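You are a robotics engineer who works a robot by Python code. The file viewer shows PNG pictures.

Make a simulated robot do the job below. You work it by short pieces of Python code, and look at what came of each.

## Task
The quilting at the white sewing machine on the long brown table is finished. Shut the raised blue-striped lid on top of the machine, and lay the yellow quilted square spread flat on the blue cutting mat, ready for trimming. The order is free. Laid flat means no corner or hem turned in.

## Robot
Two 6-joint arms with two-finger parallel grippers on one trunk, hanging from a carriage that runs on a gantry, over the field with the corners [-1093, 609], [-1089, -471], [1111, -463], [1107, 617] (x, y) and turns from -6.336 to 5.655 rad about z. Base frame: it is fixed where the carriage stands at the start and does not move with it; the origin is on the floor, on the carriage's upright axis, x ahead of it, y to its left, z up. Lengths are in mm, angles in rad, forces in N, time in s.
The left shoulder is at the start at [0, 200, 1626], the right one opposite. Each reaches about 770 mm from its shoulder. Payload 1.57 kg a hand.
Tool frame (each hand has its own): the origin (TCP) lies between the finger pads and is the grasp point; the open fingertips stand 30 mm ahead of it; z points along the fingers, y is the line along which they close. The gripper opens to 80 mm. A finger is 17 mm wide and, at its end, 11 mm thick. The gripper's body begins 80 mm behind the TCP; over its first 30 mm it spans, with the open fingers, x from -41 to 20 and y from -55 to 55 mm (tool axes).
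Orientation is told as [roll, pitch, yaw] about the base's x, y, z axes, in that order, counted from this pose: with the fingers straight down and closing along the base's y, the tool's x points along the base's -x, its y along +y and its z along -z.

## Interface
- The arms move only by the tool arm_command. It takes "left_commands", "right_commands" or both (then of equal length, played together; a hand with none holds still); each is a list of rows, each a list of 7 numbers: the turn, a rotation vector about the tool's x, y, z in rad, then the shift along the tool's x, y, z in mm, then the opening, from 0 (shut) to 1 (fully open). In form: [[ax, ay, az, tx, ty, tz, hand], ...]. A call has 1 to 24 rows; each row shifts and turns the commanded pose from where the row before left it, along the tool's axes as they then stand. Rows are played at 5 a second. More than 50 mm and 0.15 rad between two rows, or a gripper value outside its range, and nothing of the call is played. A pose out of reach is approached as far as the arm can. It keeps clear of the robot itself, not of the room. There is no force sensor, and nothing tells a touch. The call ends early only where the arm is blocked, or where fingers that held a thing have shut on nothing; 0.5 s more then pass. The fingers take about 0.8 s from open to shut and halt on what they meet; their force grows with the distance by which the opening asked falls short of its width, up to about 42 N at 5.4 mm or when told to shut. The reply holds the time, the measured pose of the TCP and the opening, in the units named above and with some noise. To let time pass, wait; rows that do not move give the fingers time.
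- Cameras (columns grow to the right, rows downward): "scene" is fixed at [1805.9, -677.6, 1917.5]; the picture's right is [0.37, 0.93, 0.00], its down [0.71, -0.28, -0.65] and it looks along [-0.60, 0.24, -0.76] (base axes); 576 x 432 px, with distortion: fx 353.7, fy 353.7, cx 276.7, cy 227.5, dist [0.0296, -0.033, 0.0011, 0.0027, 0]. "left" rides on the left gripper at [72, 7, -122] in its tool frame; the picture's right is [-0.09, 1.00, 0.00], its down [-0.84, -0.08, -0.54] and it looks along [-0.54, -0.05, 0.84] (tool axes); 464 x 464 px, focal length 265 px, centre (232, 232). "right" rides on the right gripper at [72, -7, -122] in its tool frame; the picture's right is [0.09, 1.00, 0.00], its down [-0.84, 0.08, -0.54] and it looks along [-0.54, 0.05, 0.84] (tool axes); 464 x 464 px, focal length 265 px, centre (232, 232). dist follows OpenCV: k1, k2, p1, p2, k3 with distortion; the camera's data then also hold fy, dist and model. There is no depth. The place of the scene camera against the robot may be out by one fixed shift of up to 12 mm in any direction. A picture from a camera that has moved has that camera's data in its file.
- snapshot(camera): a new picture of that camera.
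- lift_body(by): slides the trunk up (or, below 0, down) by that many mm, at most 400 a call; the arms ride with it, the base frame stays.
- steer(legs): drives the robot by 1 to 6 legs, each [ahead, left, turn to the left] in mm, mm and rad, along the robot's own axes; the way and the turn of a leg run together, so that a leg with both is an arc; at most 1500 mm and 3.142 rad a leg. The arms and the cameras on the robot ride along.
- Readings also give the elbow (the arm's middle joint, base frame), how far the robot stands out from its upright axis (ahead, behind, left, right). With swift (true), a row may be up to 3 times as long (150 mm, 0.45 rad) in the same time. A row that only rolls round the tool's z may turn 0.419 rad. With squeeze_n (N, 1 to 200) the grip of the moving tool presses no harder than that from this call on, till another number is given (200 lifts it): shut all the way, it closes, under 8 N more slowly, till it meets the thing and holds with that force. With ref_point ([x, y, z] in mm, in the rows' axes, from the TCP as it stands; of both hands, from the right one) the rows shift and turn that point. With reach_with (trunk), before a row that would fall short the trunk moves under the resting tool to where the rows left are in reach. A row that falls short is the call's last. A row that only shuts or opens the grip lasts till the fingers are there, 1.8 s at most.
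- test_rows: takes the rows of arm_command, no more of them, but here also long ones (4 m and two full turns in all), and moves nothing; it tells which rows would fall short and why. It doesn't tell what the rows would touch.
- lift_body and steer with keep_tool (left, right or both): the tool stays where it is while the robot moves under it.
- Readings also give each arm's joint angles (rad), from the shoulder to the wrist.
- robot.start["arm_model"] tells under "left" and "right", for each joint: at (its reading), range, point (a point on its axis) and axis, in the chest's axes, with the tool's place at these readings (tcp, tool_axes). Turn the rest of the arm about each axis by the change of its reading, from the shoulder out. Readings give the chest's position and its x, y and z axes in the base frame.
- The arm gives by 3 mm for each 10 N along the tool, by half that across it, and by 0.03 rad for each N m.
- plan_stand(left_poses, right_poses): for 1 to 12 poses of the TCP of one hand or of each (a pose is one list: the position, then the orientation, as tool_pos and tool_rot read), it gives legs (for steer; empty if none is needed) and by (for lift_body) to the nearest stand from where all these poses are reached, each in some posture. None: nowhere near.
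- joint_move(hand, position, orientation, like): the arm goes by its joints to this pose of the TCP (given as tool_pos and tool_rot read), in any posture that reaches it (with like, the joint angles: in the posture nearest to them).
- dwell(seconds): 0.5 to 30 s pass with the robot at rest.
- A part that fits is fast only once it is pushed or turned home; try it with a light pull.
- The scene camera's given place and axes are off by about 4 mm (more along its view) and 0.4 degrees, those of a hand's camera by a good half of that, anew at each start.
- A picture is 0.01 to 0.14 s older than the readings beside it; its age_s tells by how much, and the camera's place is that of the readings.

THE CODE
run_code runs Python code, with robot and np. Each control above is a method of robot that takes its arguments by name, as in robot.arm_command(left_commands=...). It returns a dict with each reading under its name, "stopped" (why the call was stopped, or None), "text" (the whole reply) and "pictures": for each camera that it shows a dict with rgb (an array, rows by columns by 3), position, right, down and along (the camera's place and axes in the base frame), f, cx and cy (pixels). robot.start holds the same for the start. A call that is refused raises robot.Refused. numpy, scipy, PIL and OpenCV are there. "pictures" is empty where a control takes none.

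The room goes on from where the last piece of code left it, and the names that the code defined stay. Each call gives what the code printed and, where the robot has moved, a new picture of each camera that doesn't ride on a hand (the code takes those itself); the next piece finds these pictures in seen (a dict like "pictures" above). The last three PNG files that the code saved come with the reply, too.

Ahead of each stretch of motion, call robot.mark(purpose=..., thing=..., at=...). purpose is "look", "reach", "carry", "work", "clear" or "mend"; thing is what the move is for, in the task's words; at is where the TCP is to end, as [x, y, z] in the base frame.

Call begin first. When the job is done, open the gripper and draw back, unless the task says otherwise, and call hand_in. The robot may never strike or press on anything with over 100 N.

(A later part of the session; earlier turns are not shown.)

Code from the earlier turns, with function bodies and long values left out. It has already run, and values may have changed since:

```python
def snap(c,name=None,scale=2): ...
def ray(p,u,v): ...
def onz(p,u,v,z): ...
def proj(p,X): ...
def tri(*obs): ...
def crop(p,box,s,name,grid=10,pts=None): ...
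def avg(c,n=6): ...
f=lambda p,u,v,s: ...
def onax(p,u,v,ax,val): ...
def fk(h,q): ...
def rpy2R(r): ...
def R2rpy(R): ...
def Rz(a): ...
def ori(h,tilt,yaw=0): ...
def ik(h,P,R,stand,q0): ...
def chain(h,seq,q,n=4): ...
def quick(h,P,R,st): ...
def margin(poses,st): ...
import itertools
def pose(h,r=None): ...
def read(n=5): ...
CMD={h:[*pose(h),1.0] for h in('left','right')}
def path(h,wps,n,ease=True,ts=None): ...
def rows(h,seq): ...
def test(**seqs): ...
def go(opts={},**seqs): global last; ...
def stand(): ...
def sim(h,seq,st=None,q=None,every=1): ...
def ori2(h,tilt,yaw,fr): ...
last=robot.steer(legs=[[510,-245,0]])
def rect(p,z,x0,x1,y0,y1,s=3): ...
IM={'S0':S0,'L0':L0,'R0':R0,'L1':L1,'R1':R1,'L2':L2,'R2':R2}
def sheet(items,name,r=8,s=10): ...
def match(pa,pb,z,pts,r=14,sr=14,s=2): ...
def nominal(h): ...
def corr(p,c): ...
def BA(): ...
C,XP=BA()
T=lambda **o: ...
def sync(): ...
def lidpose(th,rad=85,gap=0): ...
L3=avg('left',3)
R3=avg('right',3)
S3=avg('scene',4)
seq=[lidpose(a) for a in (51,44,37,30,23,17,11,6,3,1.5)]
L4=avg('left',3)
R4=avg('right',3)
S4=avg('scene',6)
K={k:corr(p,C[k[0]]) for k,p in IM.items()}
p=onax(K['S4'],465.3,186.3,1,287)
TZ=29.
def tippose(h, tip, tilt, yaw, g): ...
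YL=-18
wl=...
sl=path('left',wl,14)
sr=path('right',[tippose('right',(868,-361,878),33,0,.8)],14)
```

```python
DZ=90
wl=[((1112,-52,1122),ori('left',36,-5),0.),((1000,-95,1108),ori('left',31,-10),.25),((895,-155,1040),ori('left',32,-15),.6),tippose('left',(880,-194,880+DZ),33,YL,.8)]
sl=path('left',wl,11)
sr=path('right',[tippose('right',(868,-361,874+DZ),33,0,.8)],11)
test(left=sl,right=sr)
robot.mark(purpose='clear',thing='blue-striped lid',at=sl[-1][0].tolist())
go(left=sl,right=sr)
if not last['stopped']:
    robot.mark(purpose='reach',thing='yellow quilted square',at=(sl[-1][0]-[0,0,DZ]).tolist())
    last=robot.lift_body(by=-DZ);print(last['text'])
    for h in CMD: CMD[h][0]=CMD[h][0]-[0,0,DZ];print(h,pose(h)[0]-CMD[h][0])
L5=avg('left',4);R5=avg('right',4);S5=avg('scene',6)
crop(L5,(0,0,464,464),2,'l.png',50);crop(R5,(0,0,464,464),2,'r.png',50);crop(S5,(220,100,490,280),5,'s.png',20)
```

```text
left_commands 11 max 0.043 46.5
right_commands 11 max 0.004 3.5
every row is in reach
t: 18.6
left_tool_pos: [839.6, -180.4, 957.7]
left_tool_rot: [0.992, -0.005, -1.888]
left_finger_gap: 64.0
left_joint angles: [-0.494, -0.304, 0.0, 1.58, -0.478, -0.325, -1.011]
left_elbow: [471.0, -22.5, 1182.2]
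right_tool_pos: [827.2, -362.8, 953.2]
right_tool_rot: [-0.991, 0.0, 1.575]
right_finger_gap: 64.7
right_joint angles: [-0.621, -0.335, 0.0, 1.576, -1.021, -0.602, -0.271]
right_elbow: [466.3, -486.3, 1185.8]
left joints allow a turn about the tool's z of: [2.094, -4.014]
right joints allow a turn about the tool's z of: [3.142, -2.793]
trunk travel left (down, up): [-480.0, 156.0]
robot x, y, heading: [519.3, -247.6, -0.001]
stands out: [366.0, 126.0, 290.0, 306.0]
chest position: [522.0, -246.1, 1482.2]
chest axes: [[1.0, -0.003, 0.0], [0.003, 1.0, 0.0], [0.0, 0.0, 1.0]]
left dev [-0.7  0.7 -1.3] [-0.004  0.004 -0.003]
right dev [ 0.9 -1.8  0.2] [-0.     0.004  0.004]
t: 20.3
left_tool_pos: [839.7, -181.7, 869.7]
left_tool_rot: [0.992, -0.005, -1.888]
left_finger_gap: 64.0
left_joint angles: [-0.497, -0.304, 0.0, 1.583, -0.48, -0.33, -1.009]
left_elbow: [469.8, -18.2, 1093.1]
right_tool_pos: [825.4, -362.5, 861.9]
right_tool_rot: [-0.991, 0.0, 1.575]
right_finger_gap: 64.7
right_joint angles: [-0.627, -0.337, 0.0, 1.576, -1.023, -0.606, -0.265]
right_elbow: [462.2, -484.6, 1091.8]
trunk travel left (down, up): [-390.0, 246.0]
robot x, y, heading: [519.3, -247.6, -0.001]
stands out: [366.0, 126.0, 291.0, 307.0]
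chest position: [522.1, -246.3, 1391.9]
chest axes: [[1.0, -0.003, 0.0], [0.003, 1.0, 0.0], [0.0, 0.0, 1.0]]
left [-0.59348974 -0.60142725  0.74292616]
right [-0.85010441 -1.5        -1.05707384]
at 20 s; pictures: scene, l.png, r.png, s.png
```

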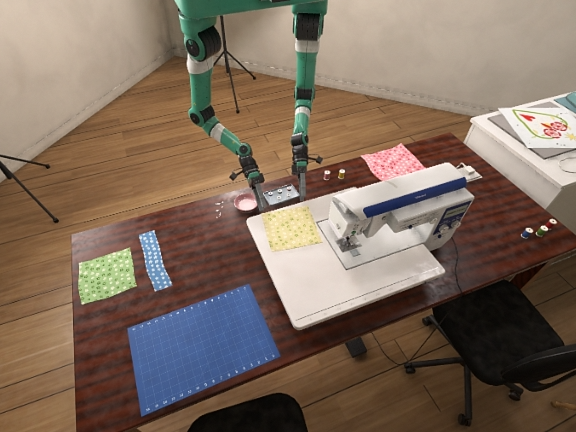

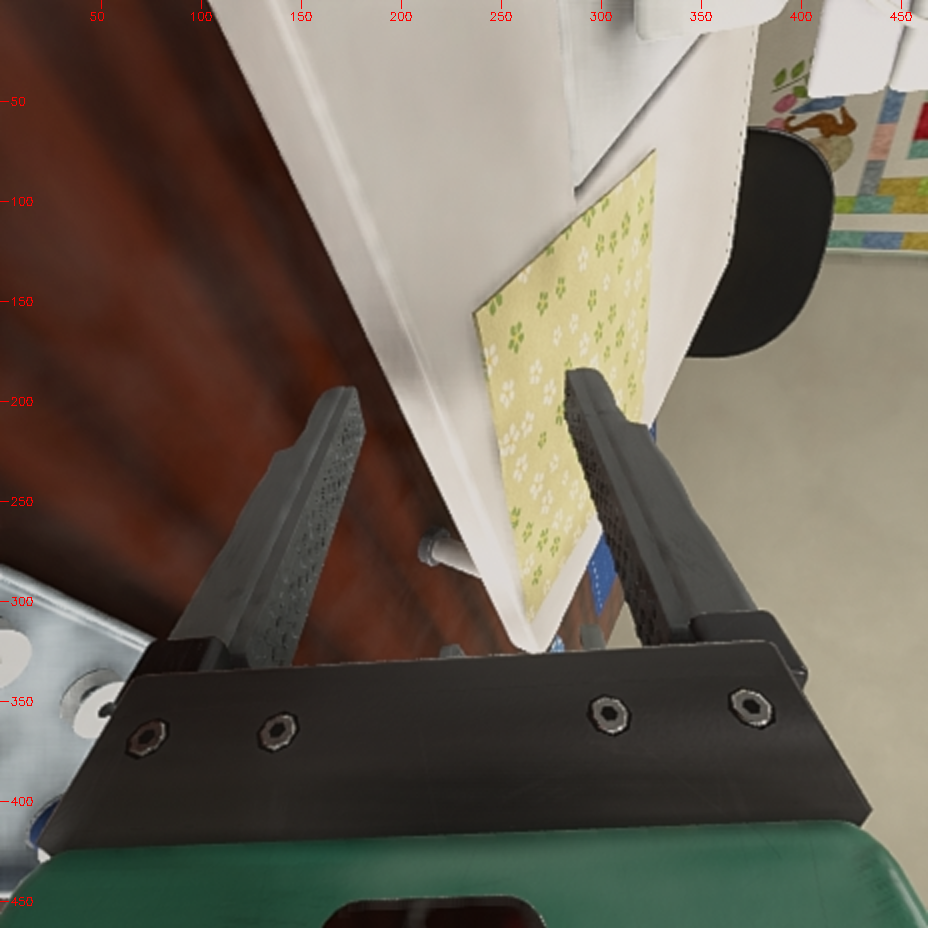

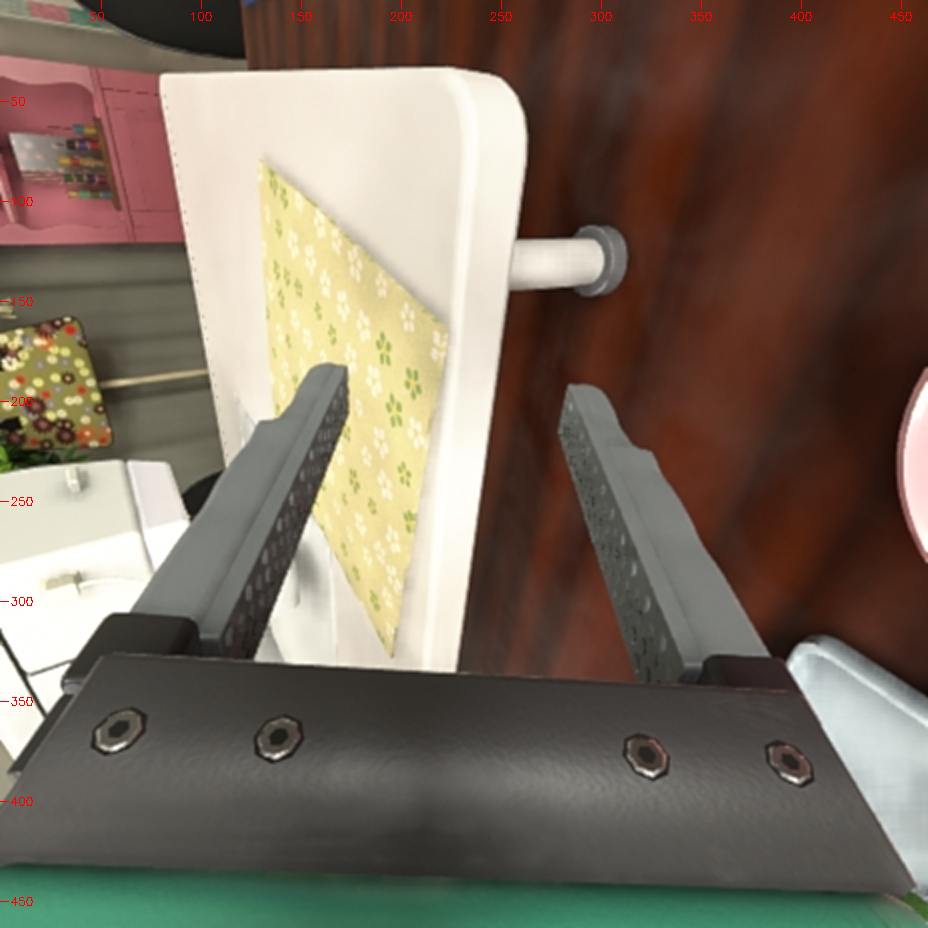

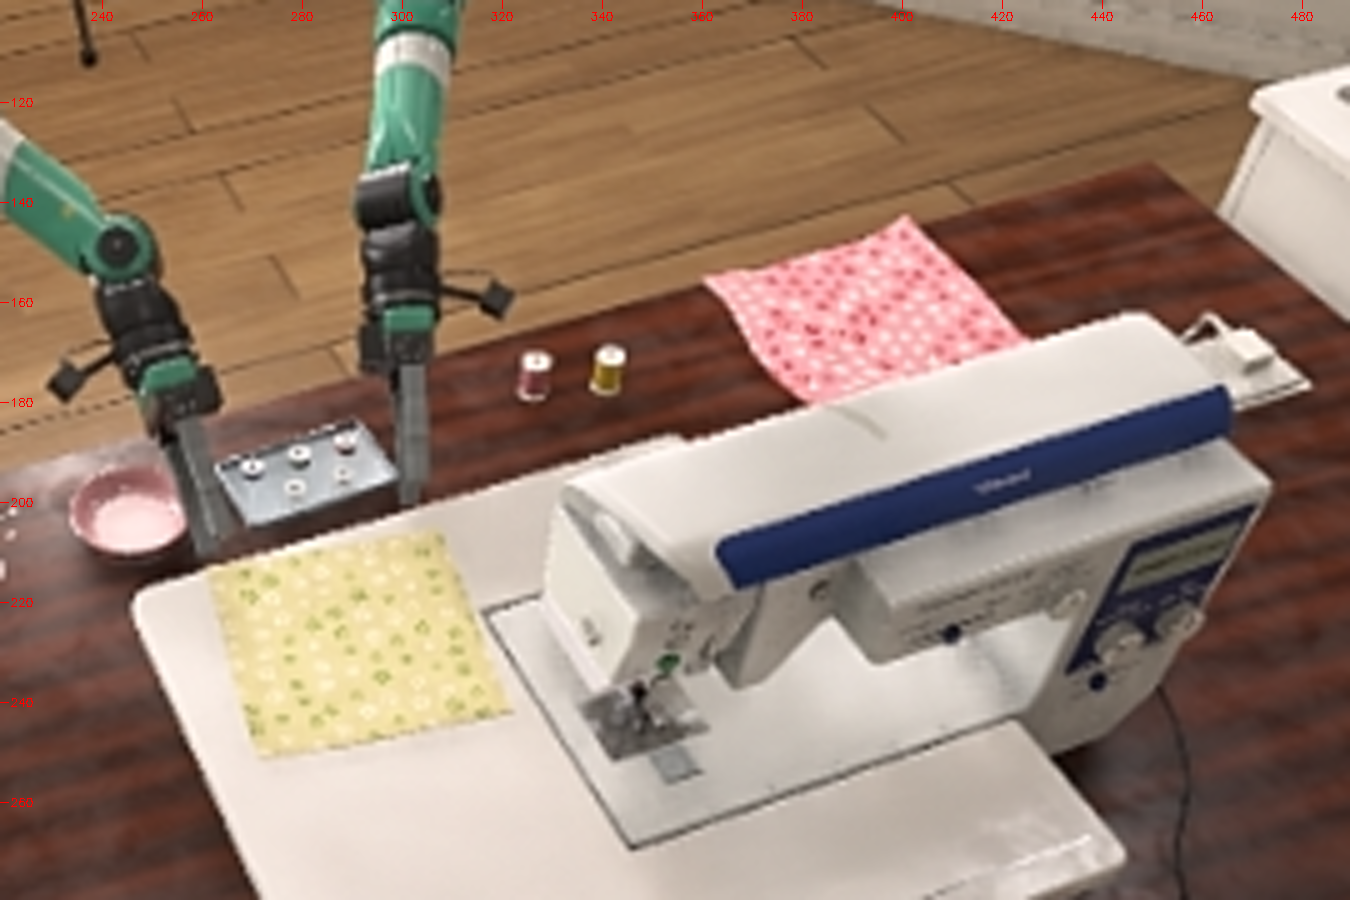

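```python
for k,p in dict(L5=L5,R5=R5,S5=S5).items(): K[k]=corr(p,C[k[0]])
print('NL',T(L5=(236.5,156.5),R5=(196,328),R2=(270,287.5)))
print('NR',T(L5=(263.5,310),R5=(225,163),R2=(326,151)))
print('FL',T(L5=(327,74),L2=(121.5,221.5),R2=(199.5,207.5)))
print('FR',T(R5=(129.5,78.5),L2=(144.5,303),R2=(213.5,88.5)))
print('flower',T(R5=(206,191),R2=(302.8,172.7)),T(R5=(191.7,174),R2=(287,160.7)))
print('flowerL',T(L5=(258,168.5),L2=(27.5,294),R2=(261.5,266)))
def line2(obs):
    # line parallel to y: intersect rays in the x-z plane
    A=[];b=[]
    for c,u,v in obs:
        o,d=ray(K[c],u,v);n=np.array([-d[2],d[0]]);n/=np.linalg.norm(n);A.append(n);b.append(n@o[[0,2]])
    return np.linalg.lstsq(np.array(A),np.array(b),rcond=None)[0].round(1)
print('bottom edge',line2([('R5',245,200),('R2',345,140)]),line2([('L5',194,200),('L2',22,361)]))
print('bevel',line2([('R5',228,110),('R2',335,115)]))
crop(L5,(160,110,320,260),7,'l.png');crop(R5,(150,90,310,240),7,'r.png')
```

```text
NL (array([ 895.7, -181. ,  839.2]), [0.5, 0.7, 0.7])
NR (array([ 868.4, -376.7,  838.4]), [0.3, 0.4, 0.2])
FL (array([1095.1, -211.6,  838.5]), [0.6, 0.9, 0.5])
FR (array([1064.3, -405.5,  839.3]), [0.8, 0.2, 0.7])
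flower (array([ 886.4, -349.9,  840.6]), [0.3, 0.3]) (array([ 910.1, -354.6,  840.6]), [0.6, 0.6])
flowerL (array([ 916.9, -206.2,  841.3]), [0.5, 0.8, 0.5])
bottom edge [863.6 821.2] [866.7 812.8]
bevel [869.6 838.2]
at 20 s; pictures: l.png, r.png
```

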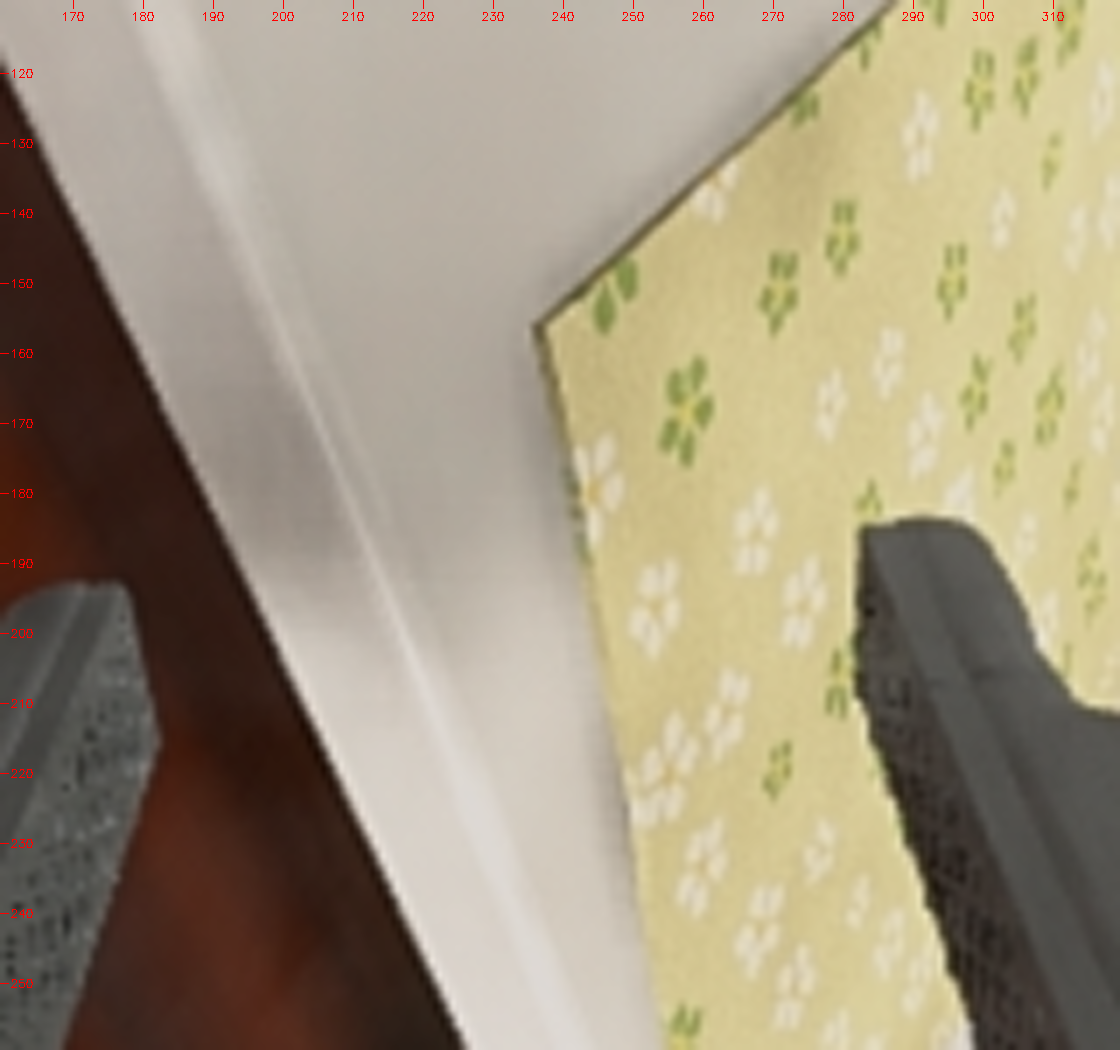

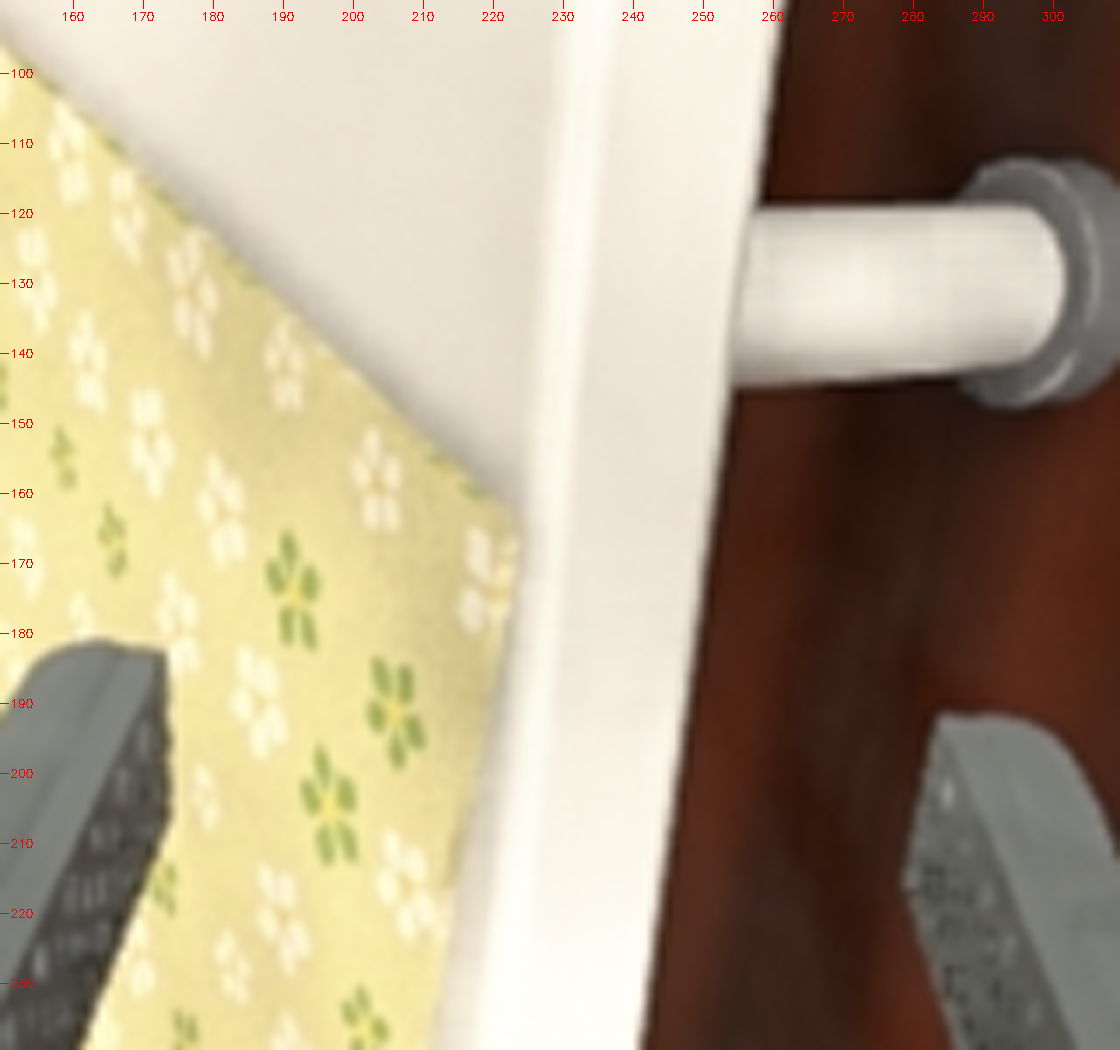

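```python
TL=np.array([922.5,-205.6,839.]);TR=np.array([901,-360.5,839.])
sl=path('left',[tippose('left',TL+[-4,1,9],33,YL,.8)],4,ease=False)+[tippose('left',TL+[0,0,dz],33,YL,.8) for dz in(3,0)]
sr=path('right',[tippose('right',TR+[-4,0,9],33,0,.8)],4,ease=False)+[tippose('right',TR+[0,0,dz],33,0,.8) for dz in(3,0)]
test(left=sl,right=sr)
robot.mark(purpose='reach',thing='yellow quilted square',at=sl[-1][0].tolist())
go(left=sl,right=sr)
def look(n,box=(120,90,350,300),s=5,sbox=(220,150,380,290)):
    for c,nm in(('left','L'),('right','R'),('scene','S')): K[nm+str(n)]=corr(avg(c,3),C[nm])
    crop(K['L%d'%n],box,s,'l.png',20);crop(K['R%d'%n],box,s,'r.png',20);crop(K['S%d'%n],sbox,1000//(sbox[2]-sbox[0]),'s.png',20)
look(6)
```

```text
left_commands 6 max 0.0 12.8
right_commands 6 max 0.0 9.7
every row is in reach
t: 22.1
left_tool_pos: [882.7, -193.7, 830.7]
left_tool_rot: [1.005, -0.008, -1.891]
left_finger_gap: 64.6
left_joint angles: [-0.447, -0.098, 0.0, 1.204, -0.782, -0.152, -0.717]
left_elbow: [527.2, -48.8, 1086.3]
right_tool_pos: [859.2, -360.1, 830.5]
right_tool_rot: [-1.006, -0.002, 1.574]
right_finger_gap: 65.4
right_joint angles: [-0.522, -0.187, 0.0, 1.288, -1.234, -0.454, -0.075]
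right_elbow: [500.7, -456.8, 1085.5]
left joints allow a turn about the tool's z of: [2.443, -3.84]
right joints allow a turn about the tool's z of: [3.142, -2.793]
trunk travel left (down, up): [-390.0, 246.0]
robot x, y, heading: [519.3, -247.6, -0.001]
stands out: [409.0, 94.0, 284.0, 286.0]
chest position: [522.6, -246.4, 1392.0]
chest axes: [[1.0, -0.003, 0.0005], [0.003, 1.0, -0.0001], [-0.0005, 0.0001, 1.0]]
left dev [-0.1 -1.   2.7] [-0.011 -0.007 -0.006]
right dev [-0.1  0.4  2.5] [ 0.002 -0.011  0.003]
at 22 s; pictures: scene, l.png, r.png, s.png
```

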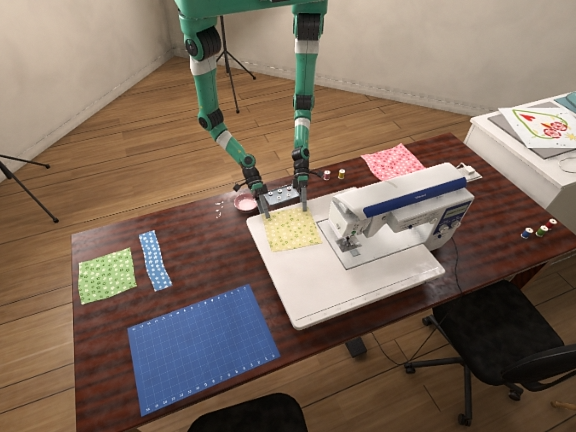

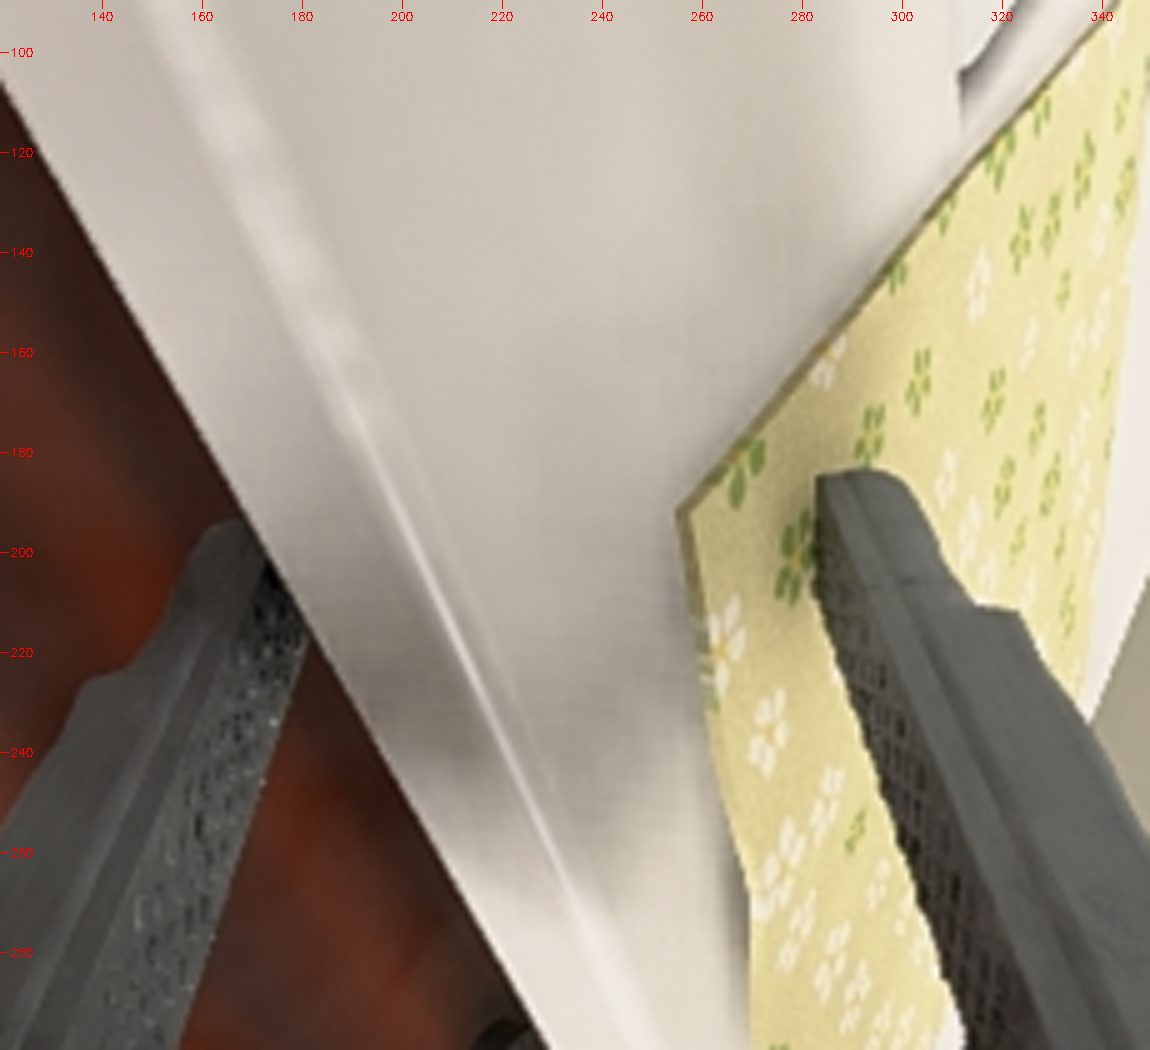

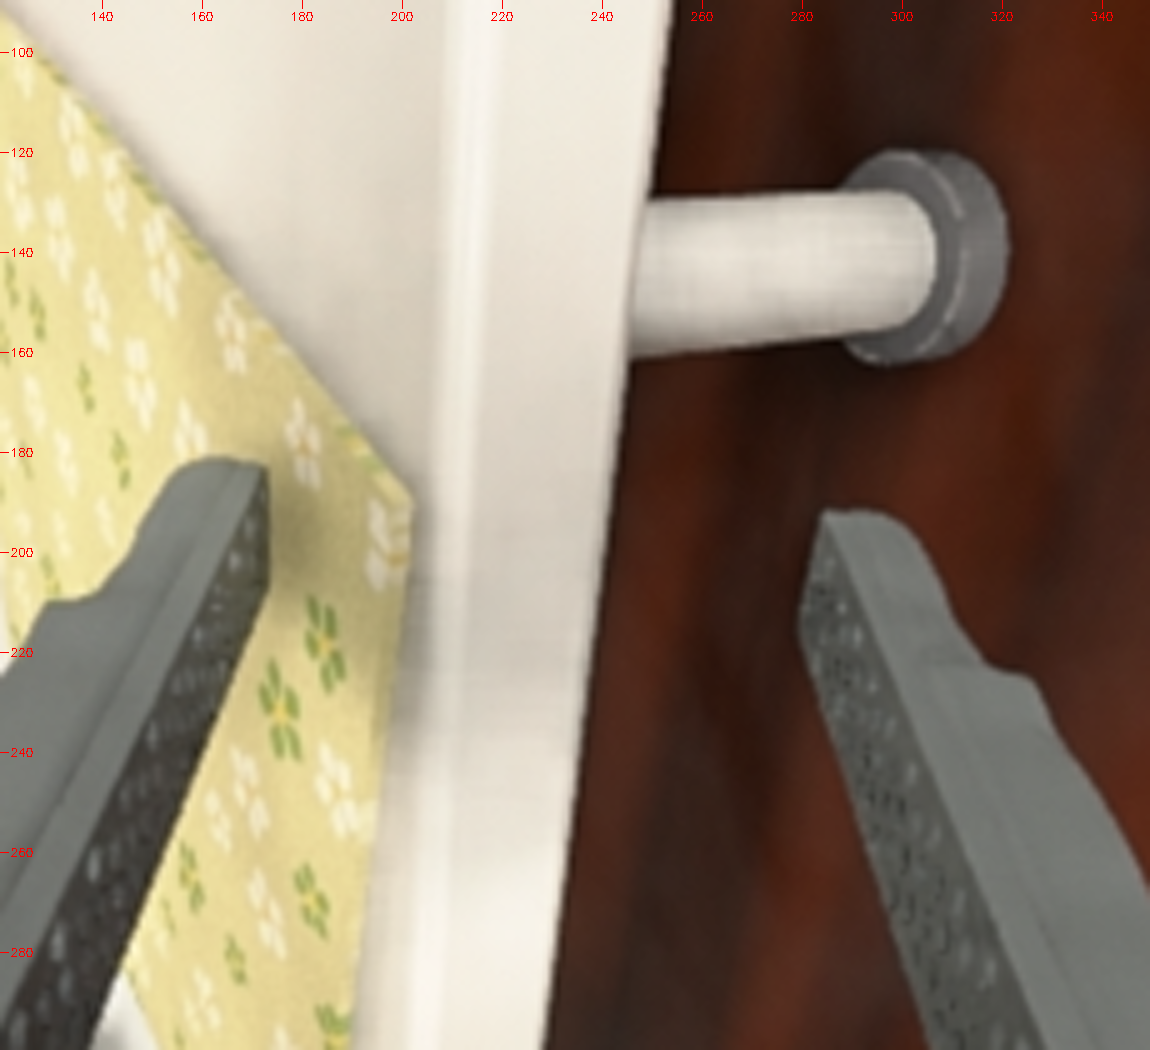

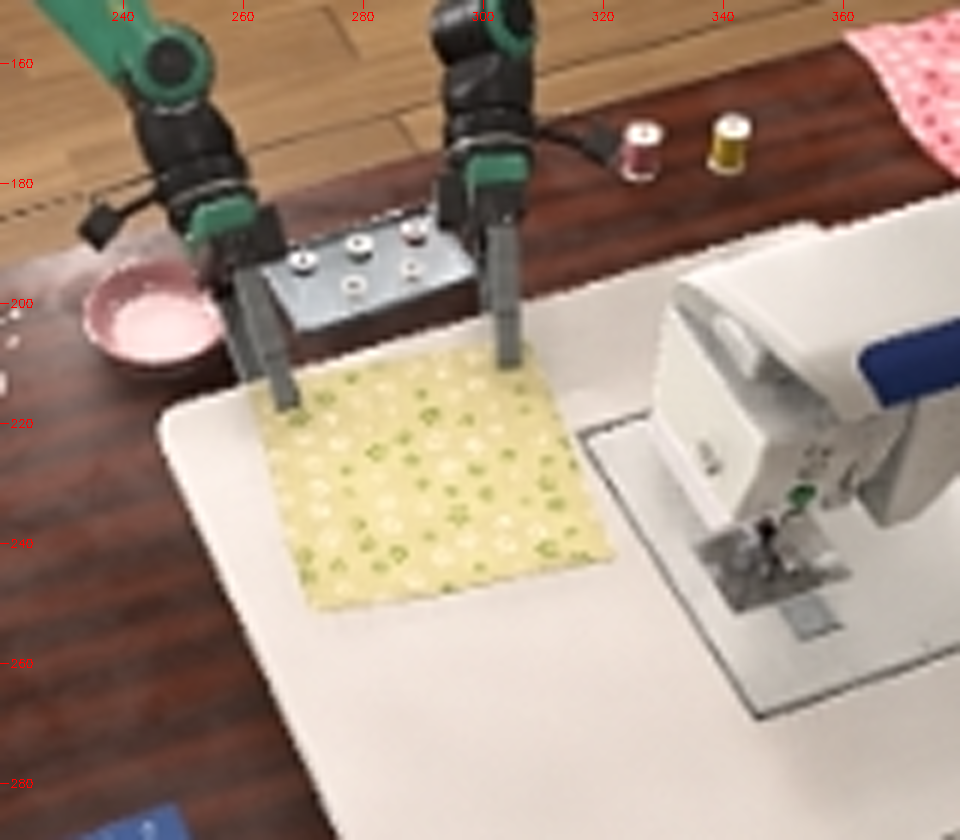

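```python
TL2=np.array([872.5,-205.3,839.]);TR2=np.array([871,-361.5,839.])
sl=path('left',[tippose('left',TL2,33,YL,.8)],7);sr=path('right',[tippose('right',TR2,33,0,.8)],7)
test(left=sl,right=sr)
robot.mark(purpose='work',thing='yellow quilted square',at=sl[-1][0].tolist())
go(left=sl,right=sr)
look(7)
```

```text
left_commands 7 max 0.0 8.9
right_commands 7 max 0.0 5.4
every row is in reach
t: 23.8
left_tool_pos: [832.5, -193.6, 831.6]
left_tool_rot: [1.005, -0.007, -1.889]
left_finger_gap: 64.8
left_joint angles: [-0.585, -0.232, 0.0, 1.328, -1.131, -0.248, -0.298]
left_elbow: [488.2, -25.2, 1090.0]
right_tool_pos: [831.1, -362.0, 829.2]
right_tool_rot: [-1.006, -0.002, 1.575]
right_finger_gap: 65.3
right_joint angles: [-0.611, -0.267, 0.0, 1.354, -1.264, -0.524, 0.005]
right_elbow: [481.7, -469.3, 1090.1]
left joints allow a turn about the tool's z of: [2.618, -3.316]
right joints allow a turn about the tool's z of: [2.967, -2.967]
trunk travel left (down, up): [-390.0, 246.0]
robot x, y, heading: [519.3, -247.6, -0.001]
stands out: [360.0, 112.0, 288.0, 296.0]
chest position: [521.7, -247.3, 1390.3]
chest axes: [[1.0, -0.003, 0.0006], [0.003, 1.0, -0.0001], [-0.0006, 0.0001, 1.0]]
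left dev [-0.3 -1.2  3.6] [-0.01  -0.007 -0.004]
right dev [ 1.8 -0.5  1.2] [ 0.002 -0.011  0.004]
at 24 s; pictures: scene, l.png, r.png, s.png
```

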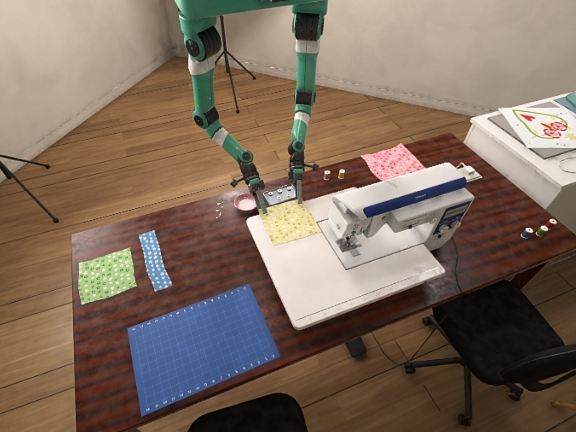

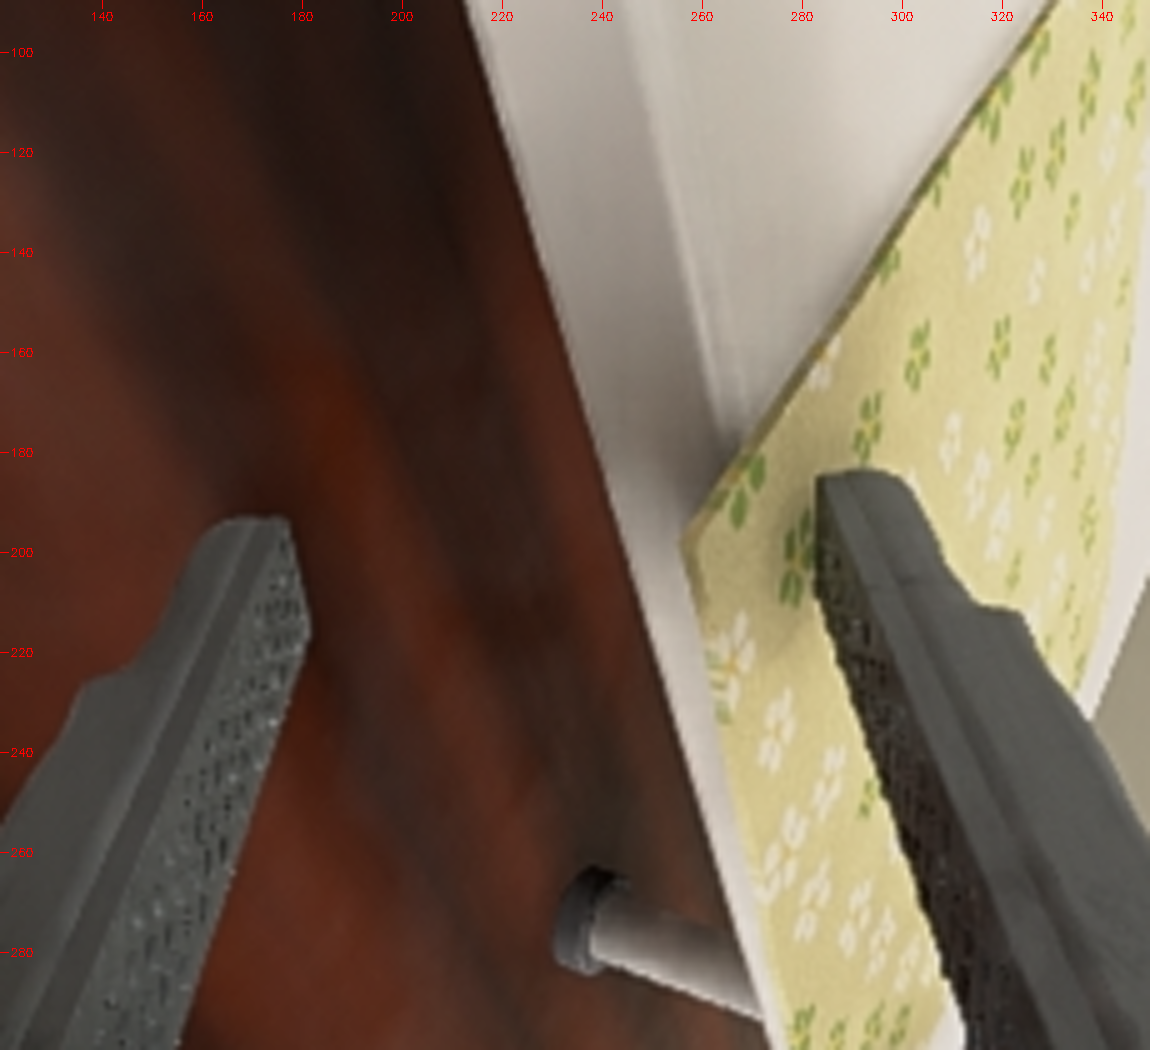

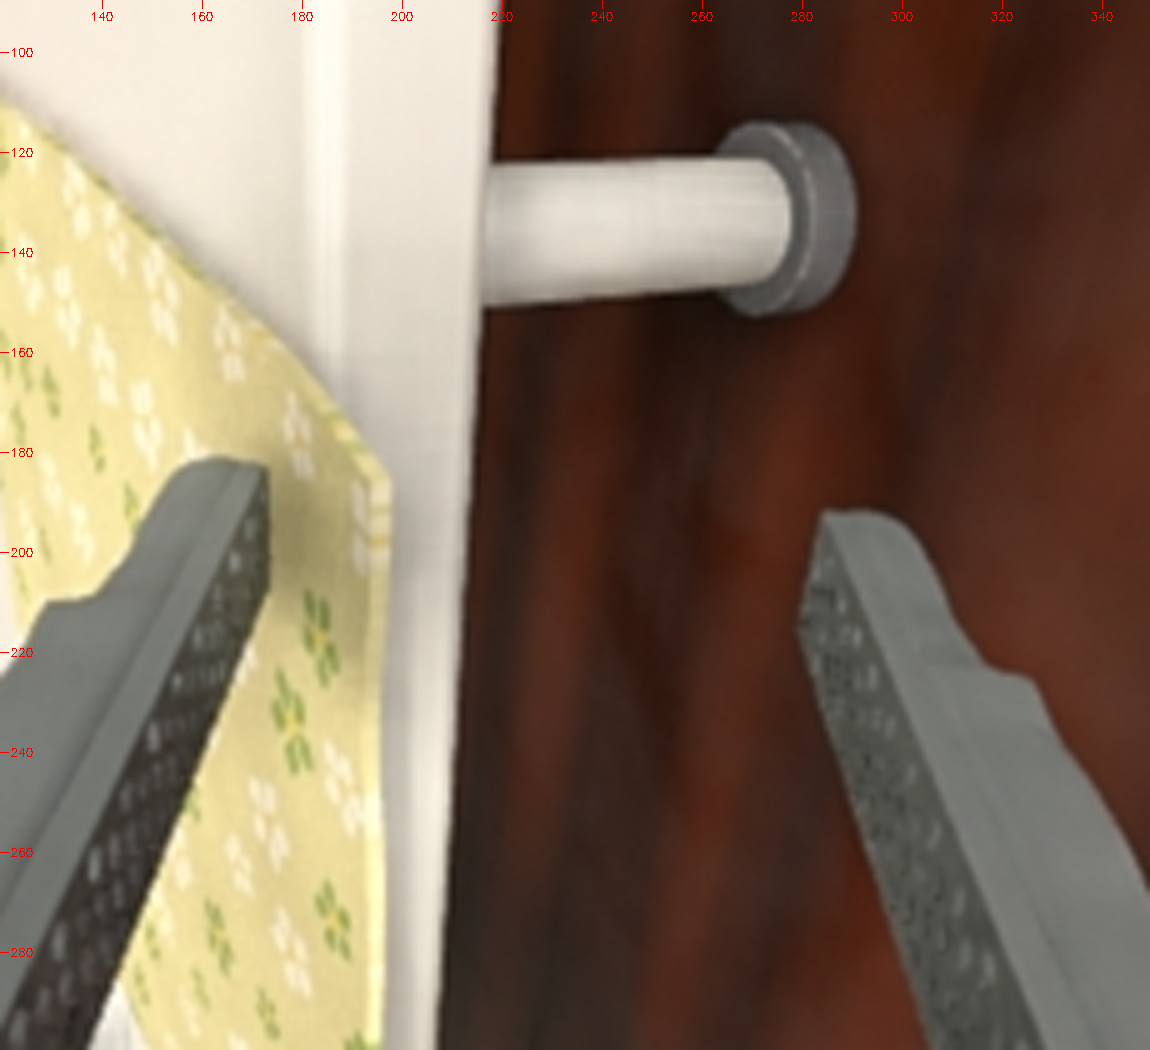

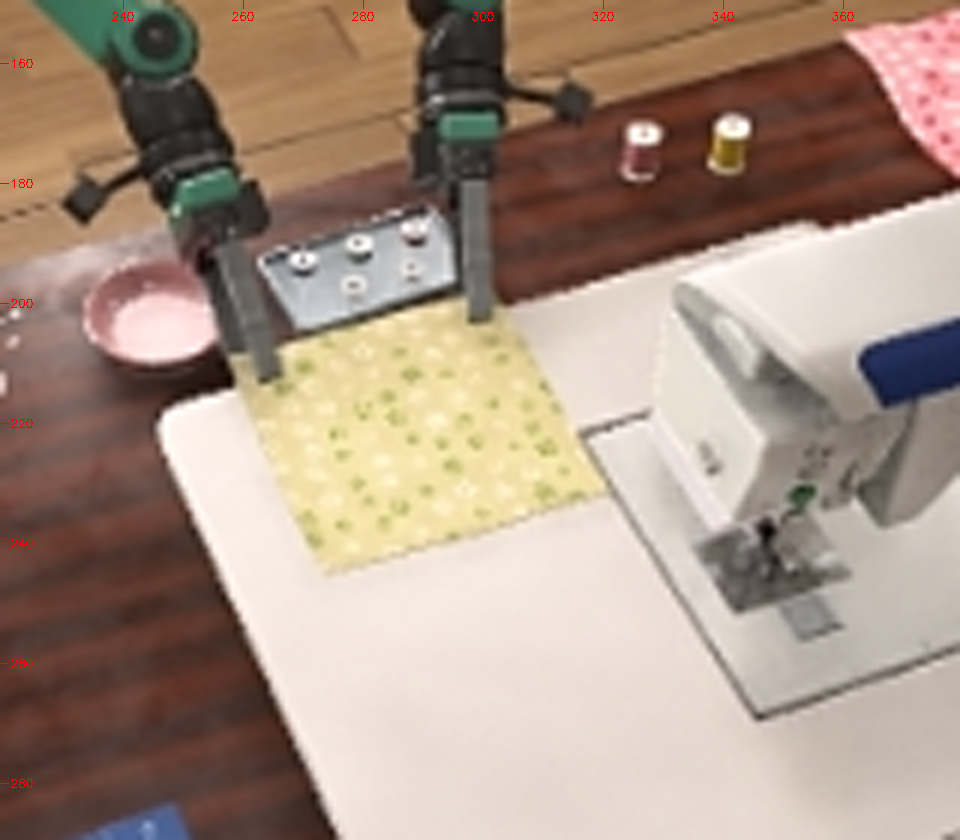

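```python
TL3=np.array([859.5,-205.3,840.5]);TR3=np.array([861,-361.5,840.5])
def grasp(h,T2,T3,yaw):
    s=[tippose(h,[(T2[0]+T3[0])/2,T3[1],839],33,yaw,.8),tippose(h,[T3[0],T3[1],839.3],33,yaw,.8)]
    for g,t,dz in((.62,32,0),(.44,31,0),(.27,30,0),(.12,29,0),(0,28,0)): s.append(tippose(h,T3+[0,0,dz],t,yaw,g))
    return s+[s[-1]]*2
sl=grasp('left',TL2,TL3,YL);sr=grasp('right',TR2,TR3,0)
test(left=sl,right=sr)
robot.mark(purpose='reach',thing='yellow quilted square',at=sl[-1][0].tolist())
go(dict(squeeze_n=20),left=sl,right=sr)
look(8)
```

```text
left_commands 9 max 0.017 7.7
right_commands 9 max 0.017 7.7
every row is in reach
t: 26.5
left_tool_pos: [834.1, -196.6, 854.5]
left_tool_rot: [1.082, -0.003, -1.887]
left_finger_gap: 21.0
left_joint angles: [-0.618, -0.265, 0.0, 1.398, -1.319, -0.274, -0.112]
left_elbow: [484.1, -19.2, 1088.3]
right_tool_pos: [835.8, -363.0, 853.2]
right_tool_rot: [-1.08, 0.0, 1.576]
right_finger_gap: 21.9
right_joint angles: [-0.62, -0.291, 0.0, 1.412, -1.363, -0.545, 0.075]
right_elbow: [476.7, -479.9, 1089.2]
left joints allow a turn about the tool's z of: [2.967, -3.142]
right joints allow a turn about the tool's z of: [2.967, -2.967]
trunk travel left (down, up): [-390.0, 246.0]
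robot x, y, heading: [519.3, -247.6, -0.001]
stands out: [351.0, 118.0, 295.0, 300.0]
chest position: [522.4, -246.5, 1391.3]
chest axes: [[1.0, -0.003, 0.0], [0.003, 1.0, 0.0], [0.0, 0.0, 1.0]]
left dev [-1.   0.8  0.4] [-0.003  0.001 -0.002]
right dev [ 0.4 -1.5 -0.9] [-0.     0.002  0.005]
at 27 s; pictures: scene, l.png, r.png, s.png
```

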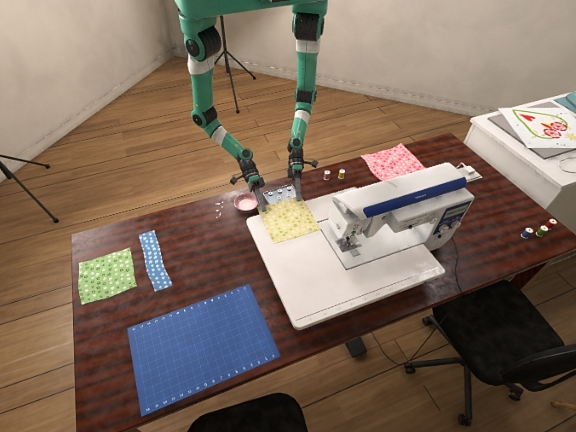

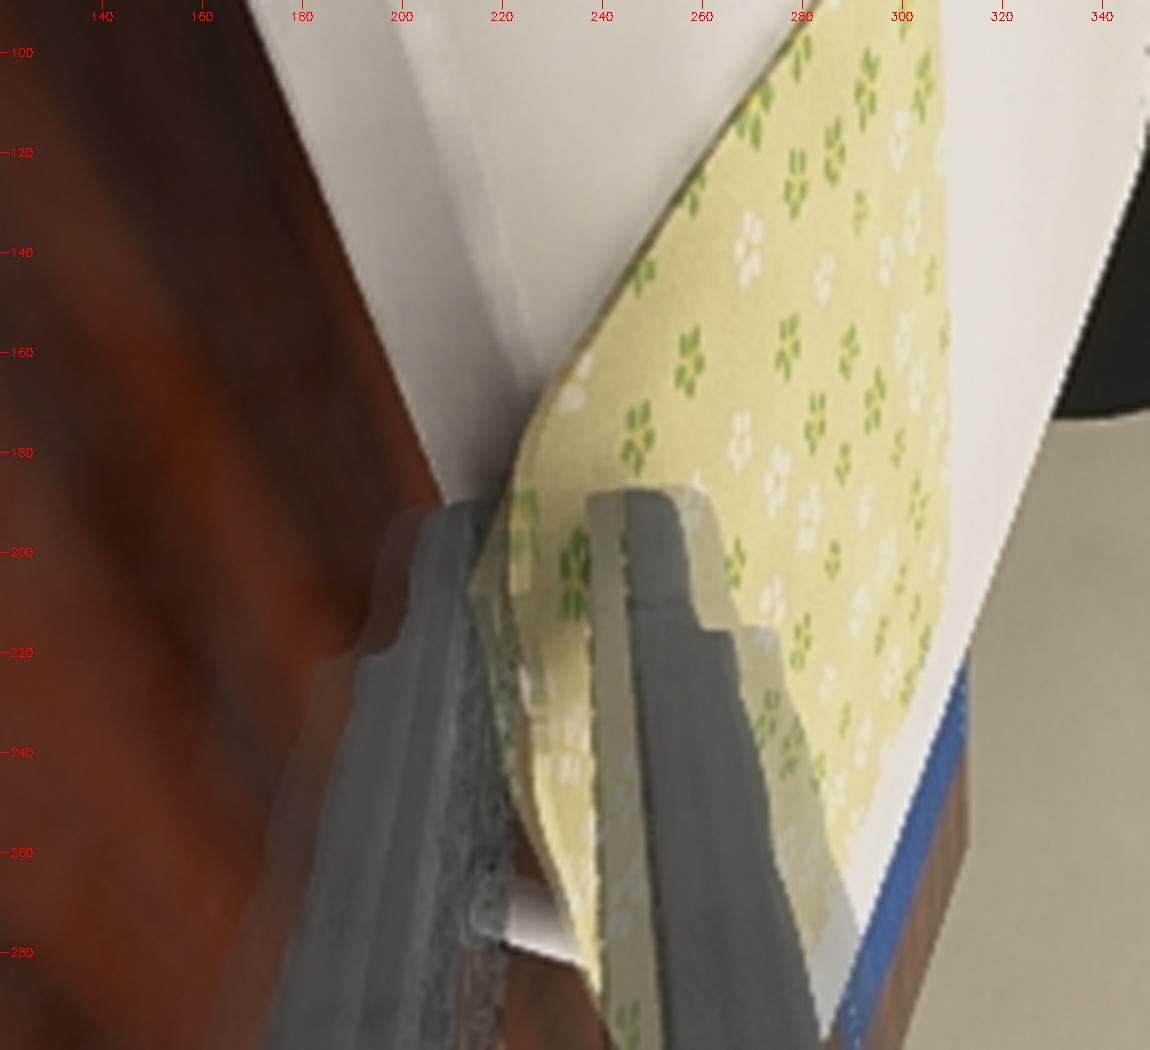

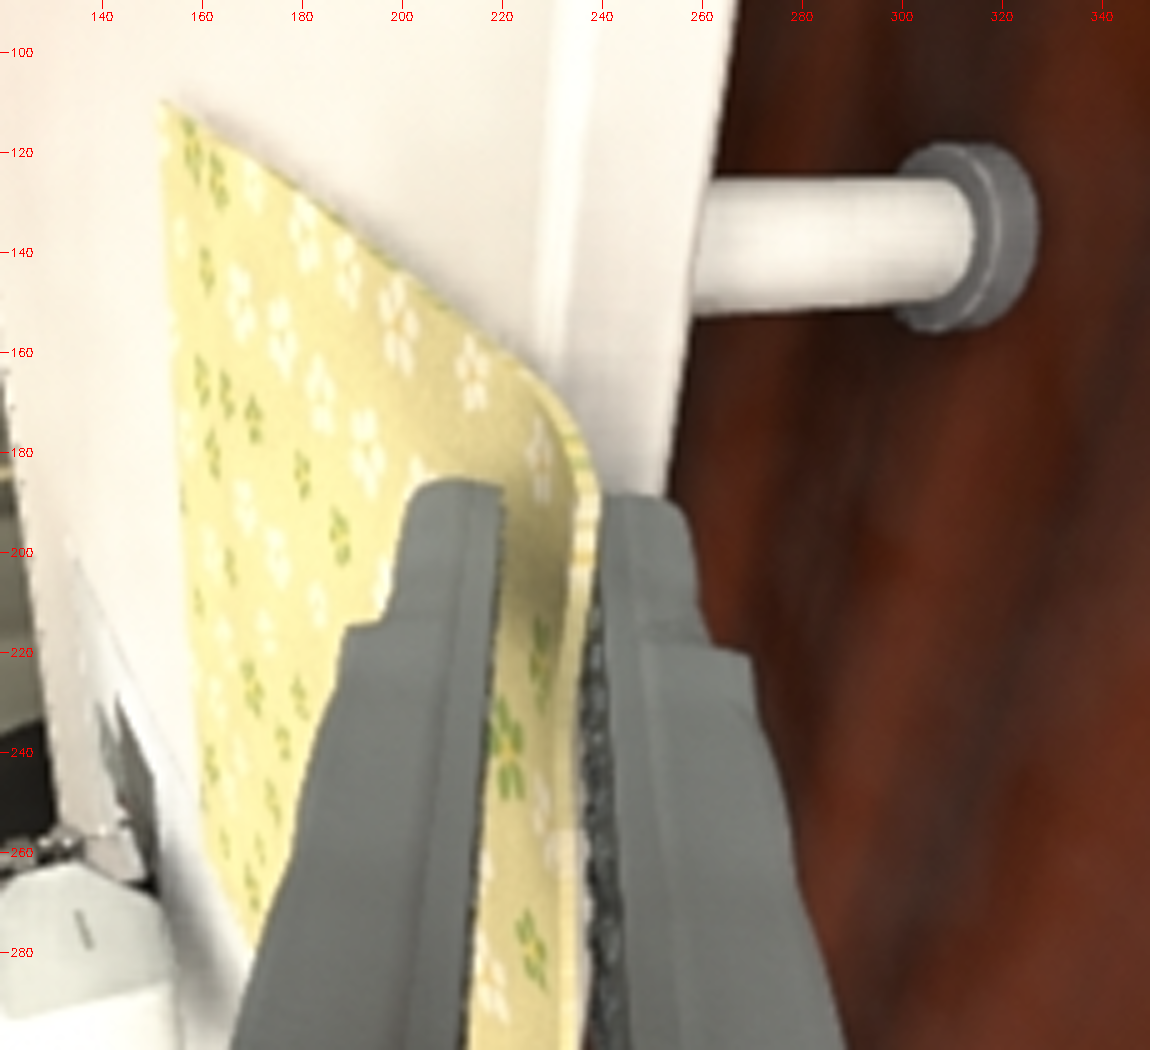

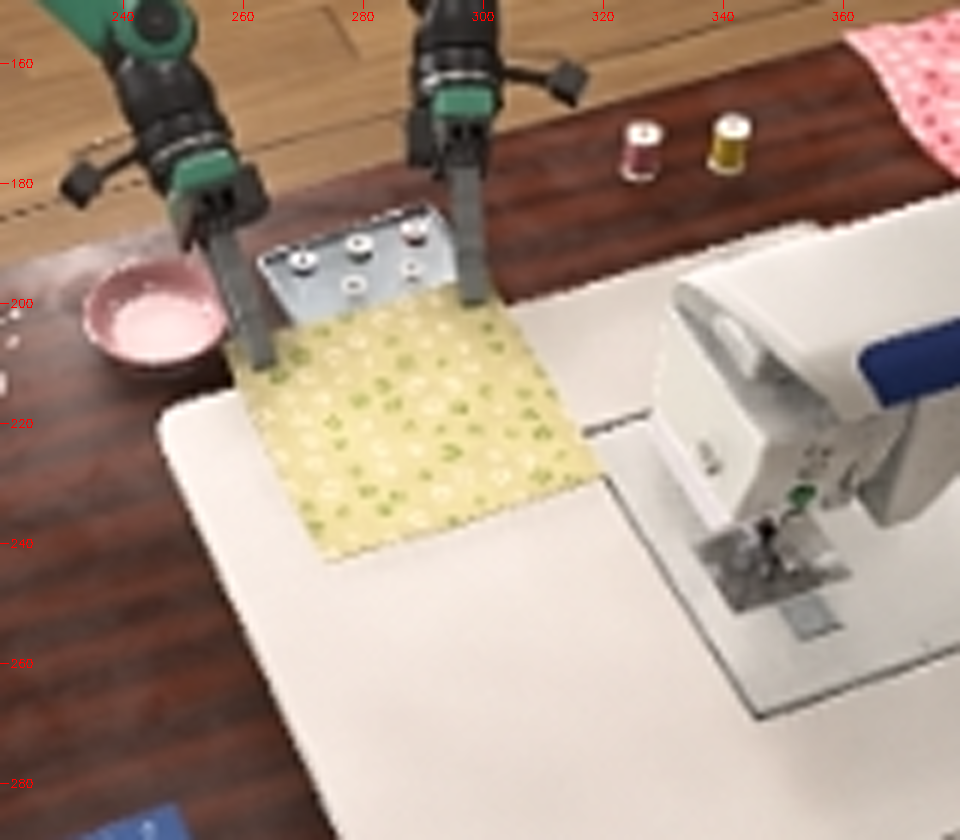

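```python
look(9)
W=78.1
def pair(c,tilt,yaw=0,g=0.):
    d=Rz(np.radians(yaw))@np.array([-.75,W,0]);c=np.array(c,float)
    return {'left':tippose('left',c+d,tilt,YL+yaw,g),'right':tippose('right',c-d,tilt,yaw,g)}
for yc in(-705,-720,-735):
    ps=[(h,*v[:2]) for c,t in(((1320,yc,930),24),((1260,yc,830),28),((1190,yc,762),30),((1150,yc,775),30)) for h,v in pair(c,t).items()]
    for zs in ((1300,),(1280,)):
        print(yc,sorted([(round(float(margin(ps,st)),2),st) for st in itertools.product(range(700,950,20),(-455,),zs,(0,-.2,-.3,-.4,-.5))],reverse=True)[:4])
```

```text
-705 [(0.17, (760, -455, 1300, -0.3)), (0.17, (740, -455, 1300, -0.4)), (0.16, (780, -455, 1300, -0.2)), (0.14, (740, -455, 1300, -0.3))]
-705 [(0.22, (720, -455, 1280, -0.3)), (0.2, (740, -455, 1280, -0.2)), (0.17, (760, -455, 1280, -0.2)), (0.17, (740, -455, 1280, -0.3))]
-720 [(0.13, (740, -455, 1300, -0.4)), (0.11, (800, -455, 1300, -0.2)), (0.11, (780, -455, 1300, -0.3)), (0.11, (760, -455, 1300, -0.3))]
-720 [(0.17, (760, -455, 1280, -0.2)), (0.17, (740, -455, 1280, -0.3)), (0.13, (720, -455, 1280, -0.3)), (0.12, (760, -455, 1280, -0.3))]
-735 [(0.11, (760, -455, 1300, -0.4)), (0.06, (820, -455, 1300, -0.2)), (0.06, (800, -455, 1300, -0.3)), (0.06, (780, -455, 1300, -0.4))]
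-735 [(0.12, (780, -455, 1280, -0.2)), (0.12, (760, -455, 1280, -0.3)), (0.12, (740, -455, 1280, -0.4)), (0.1, (740, -455, 1280, -0.3))]
at 27 s; pictures: l.png, r.png, s.png
```

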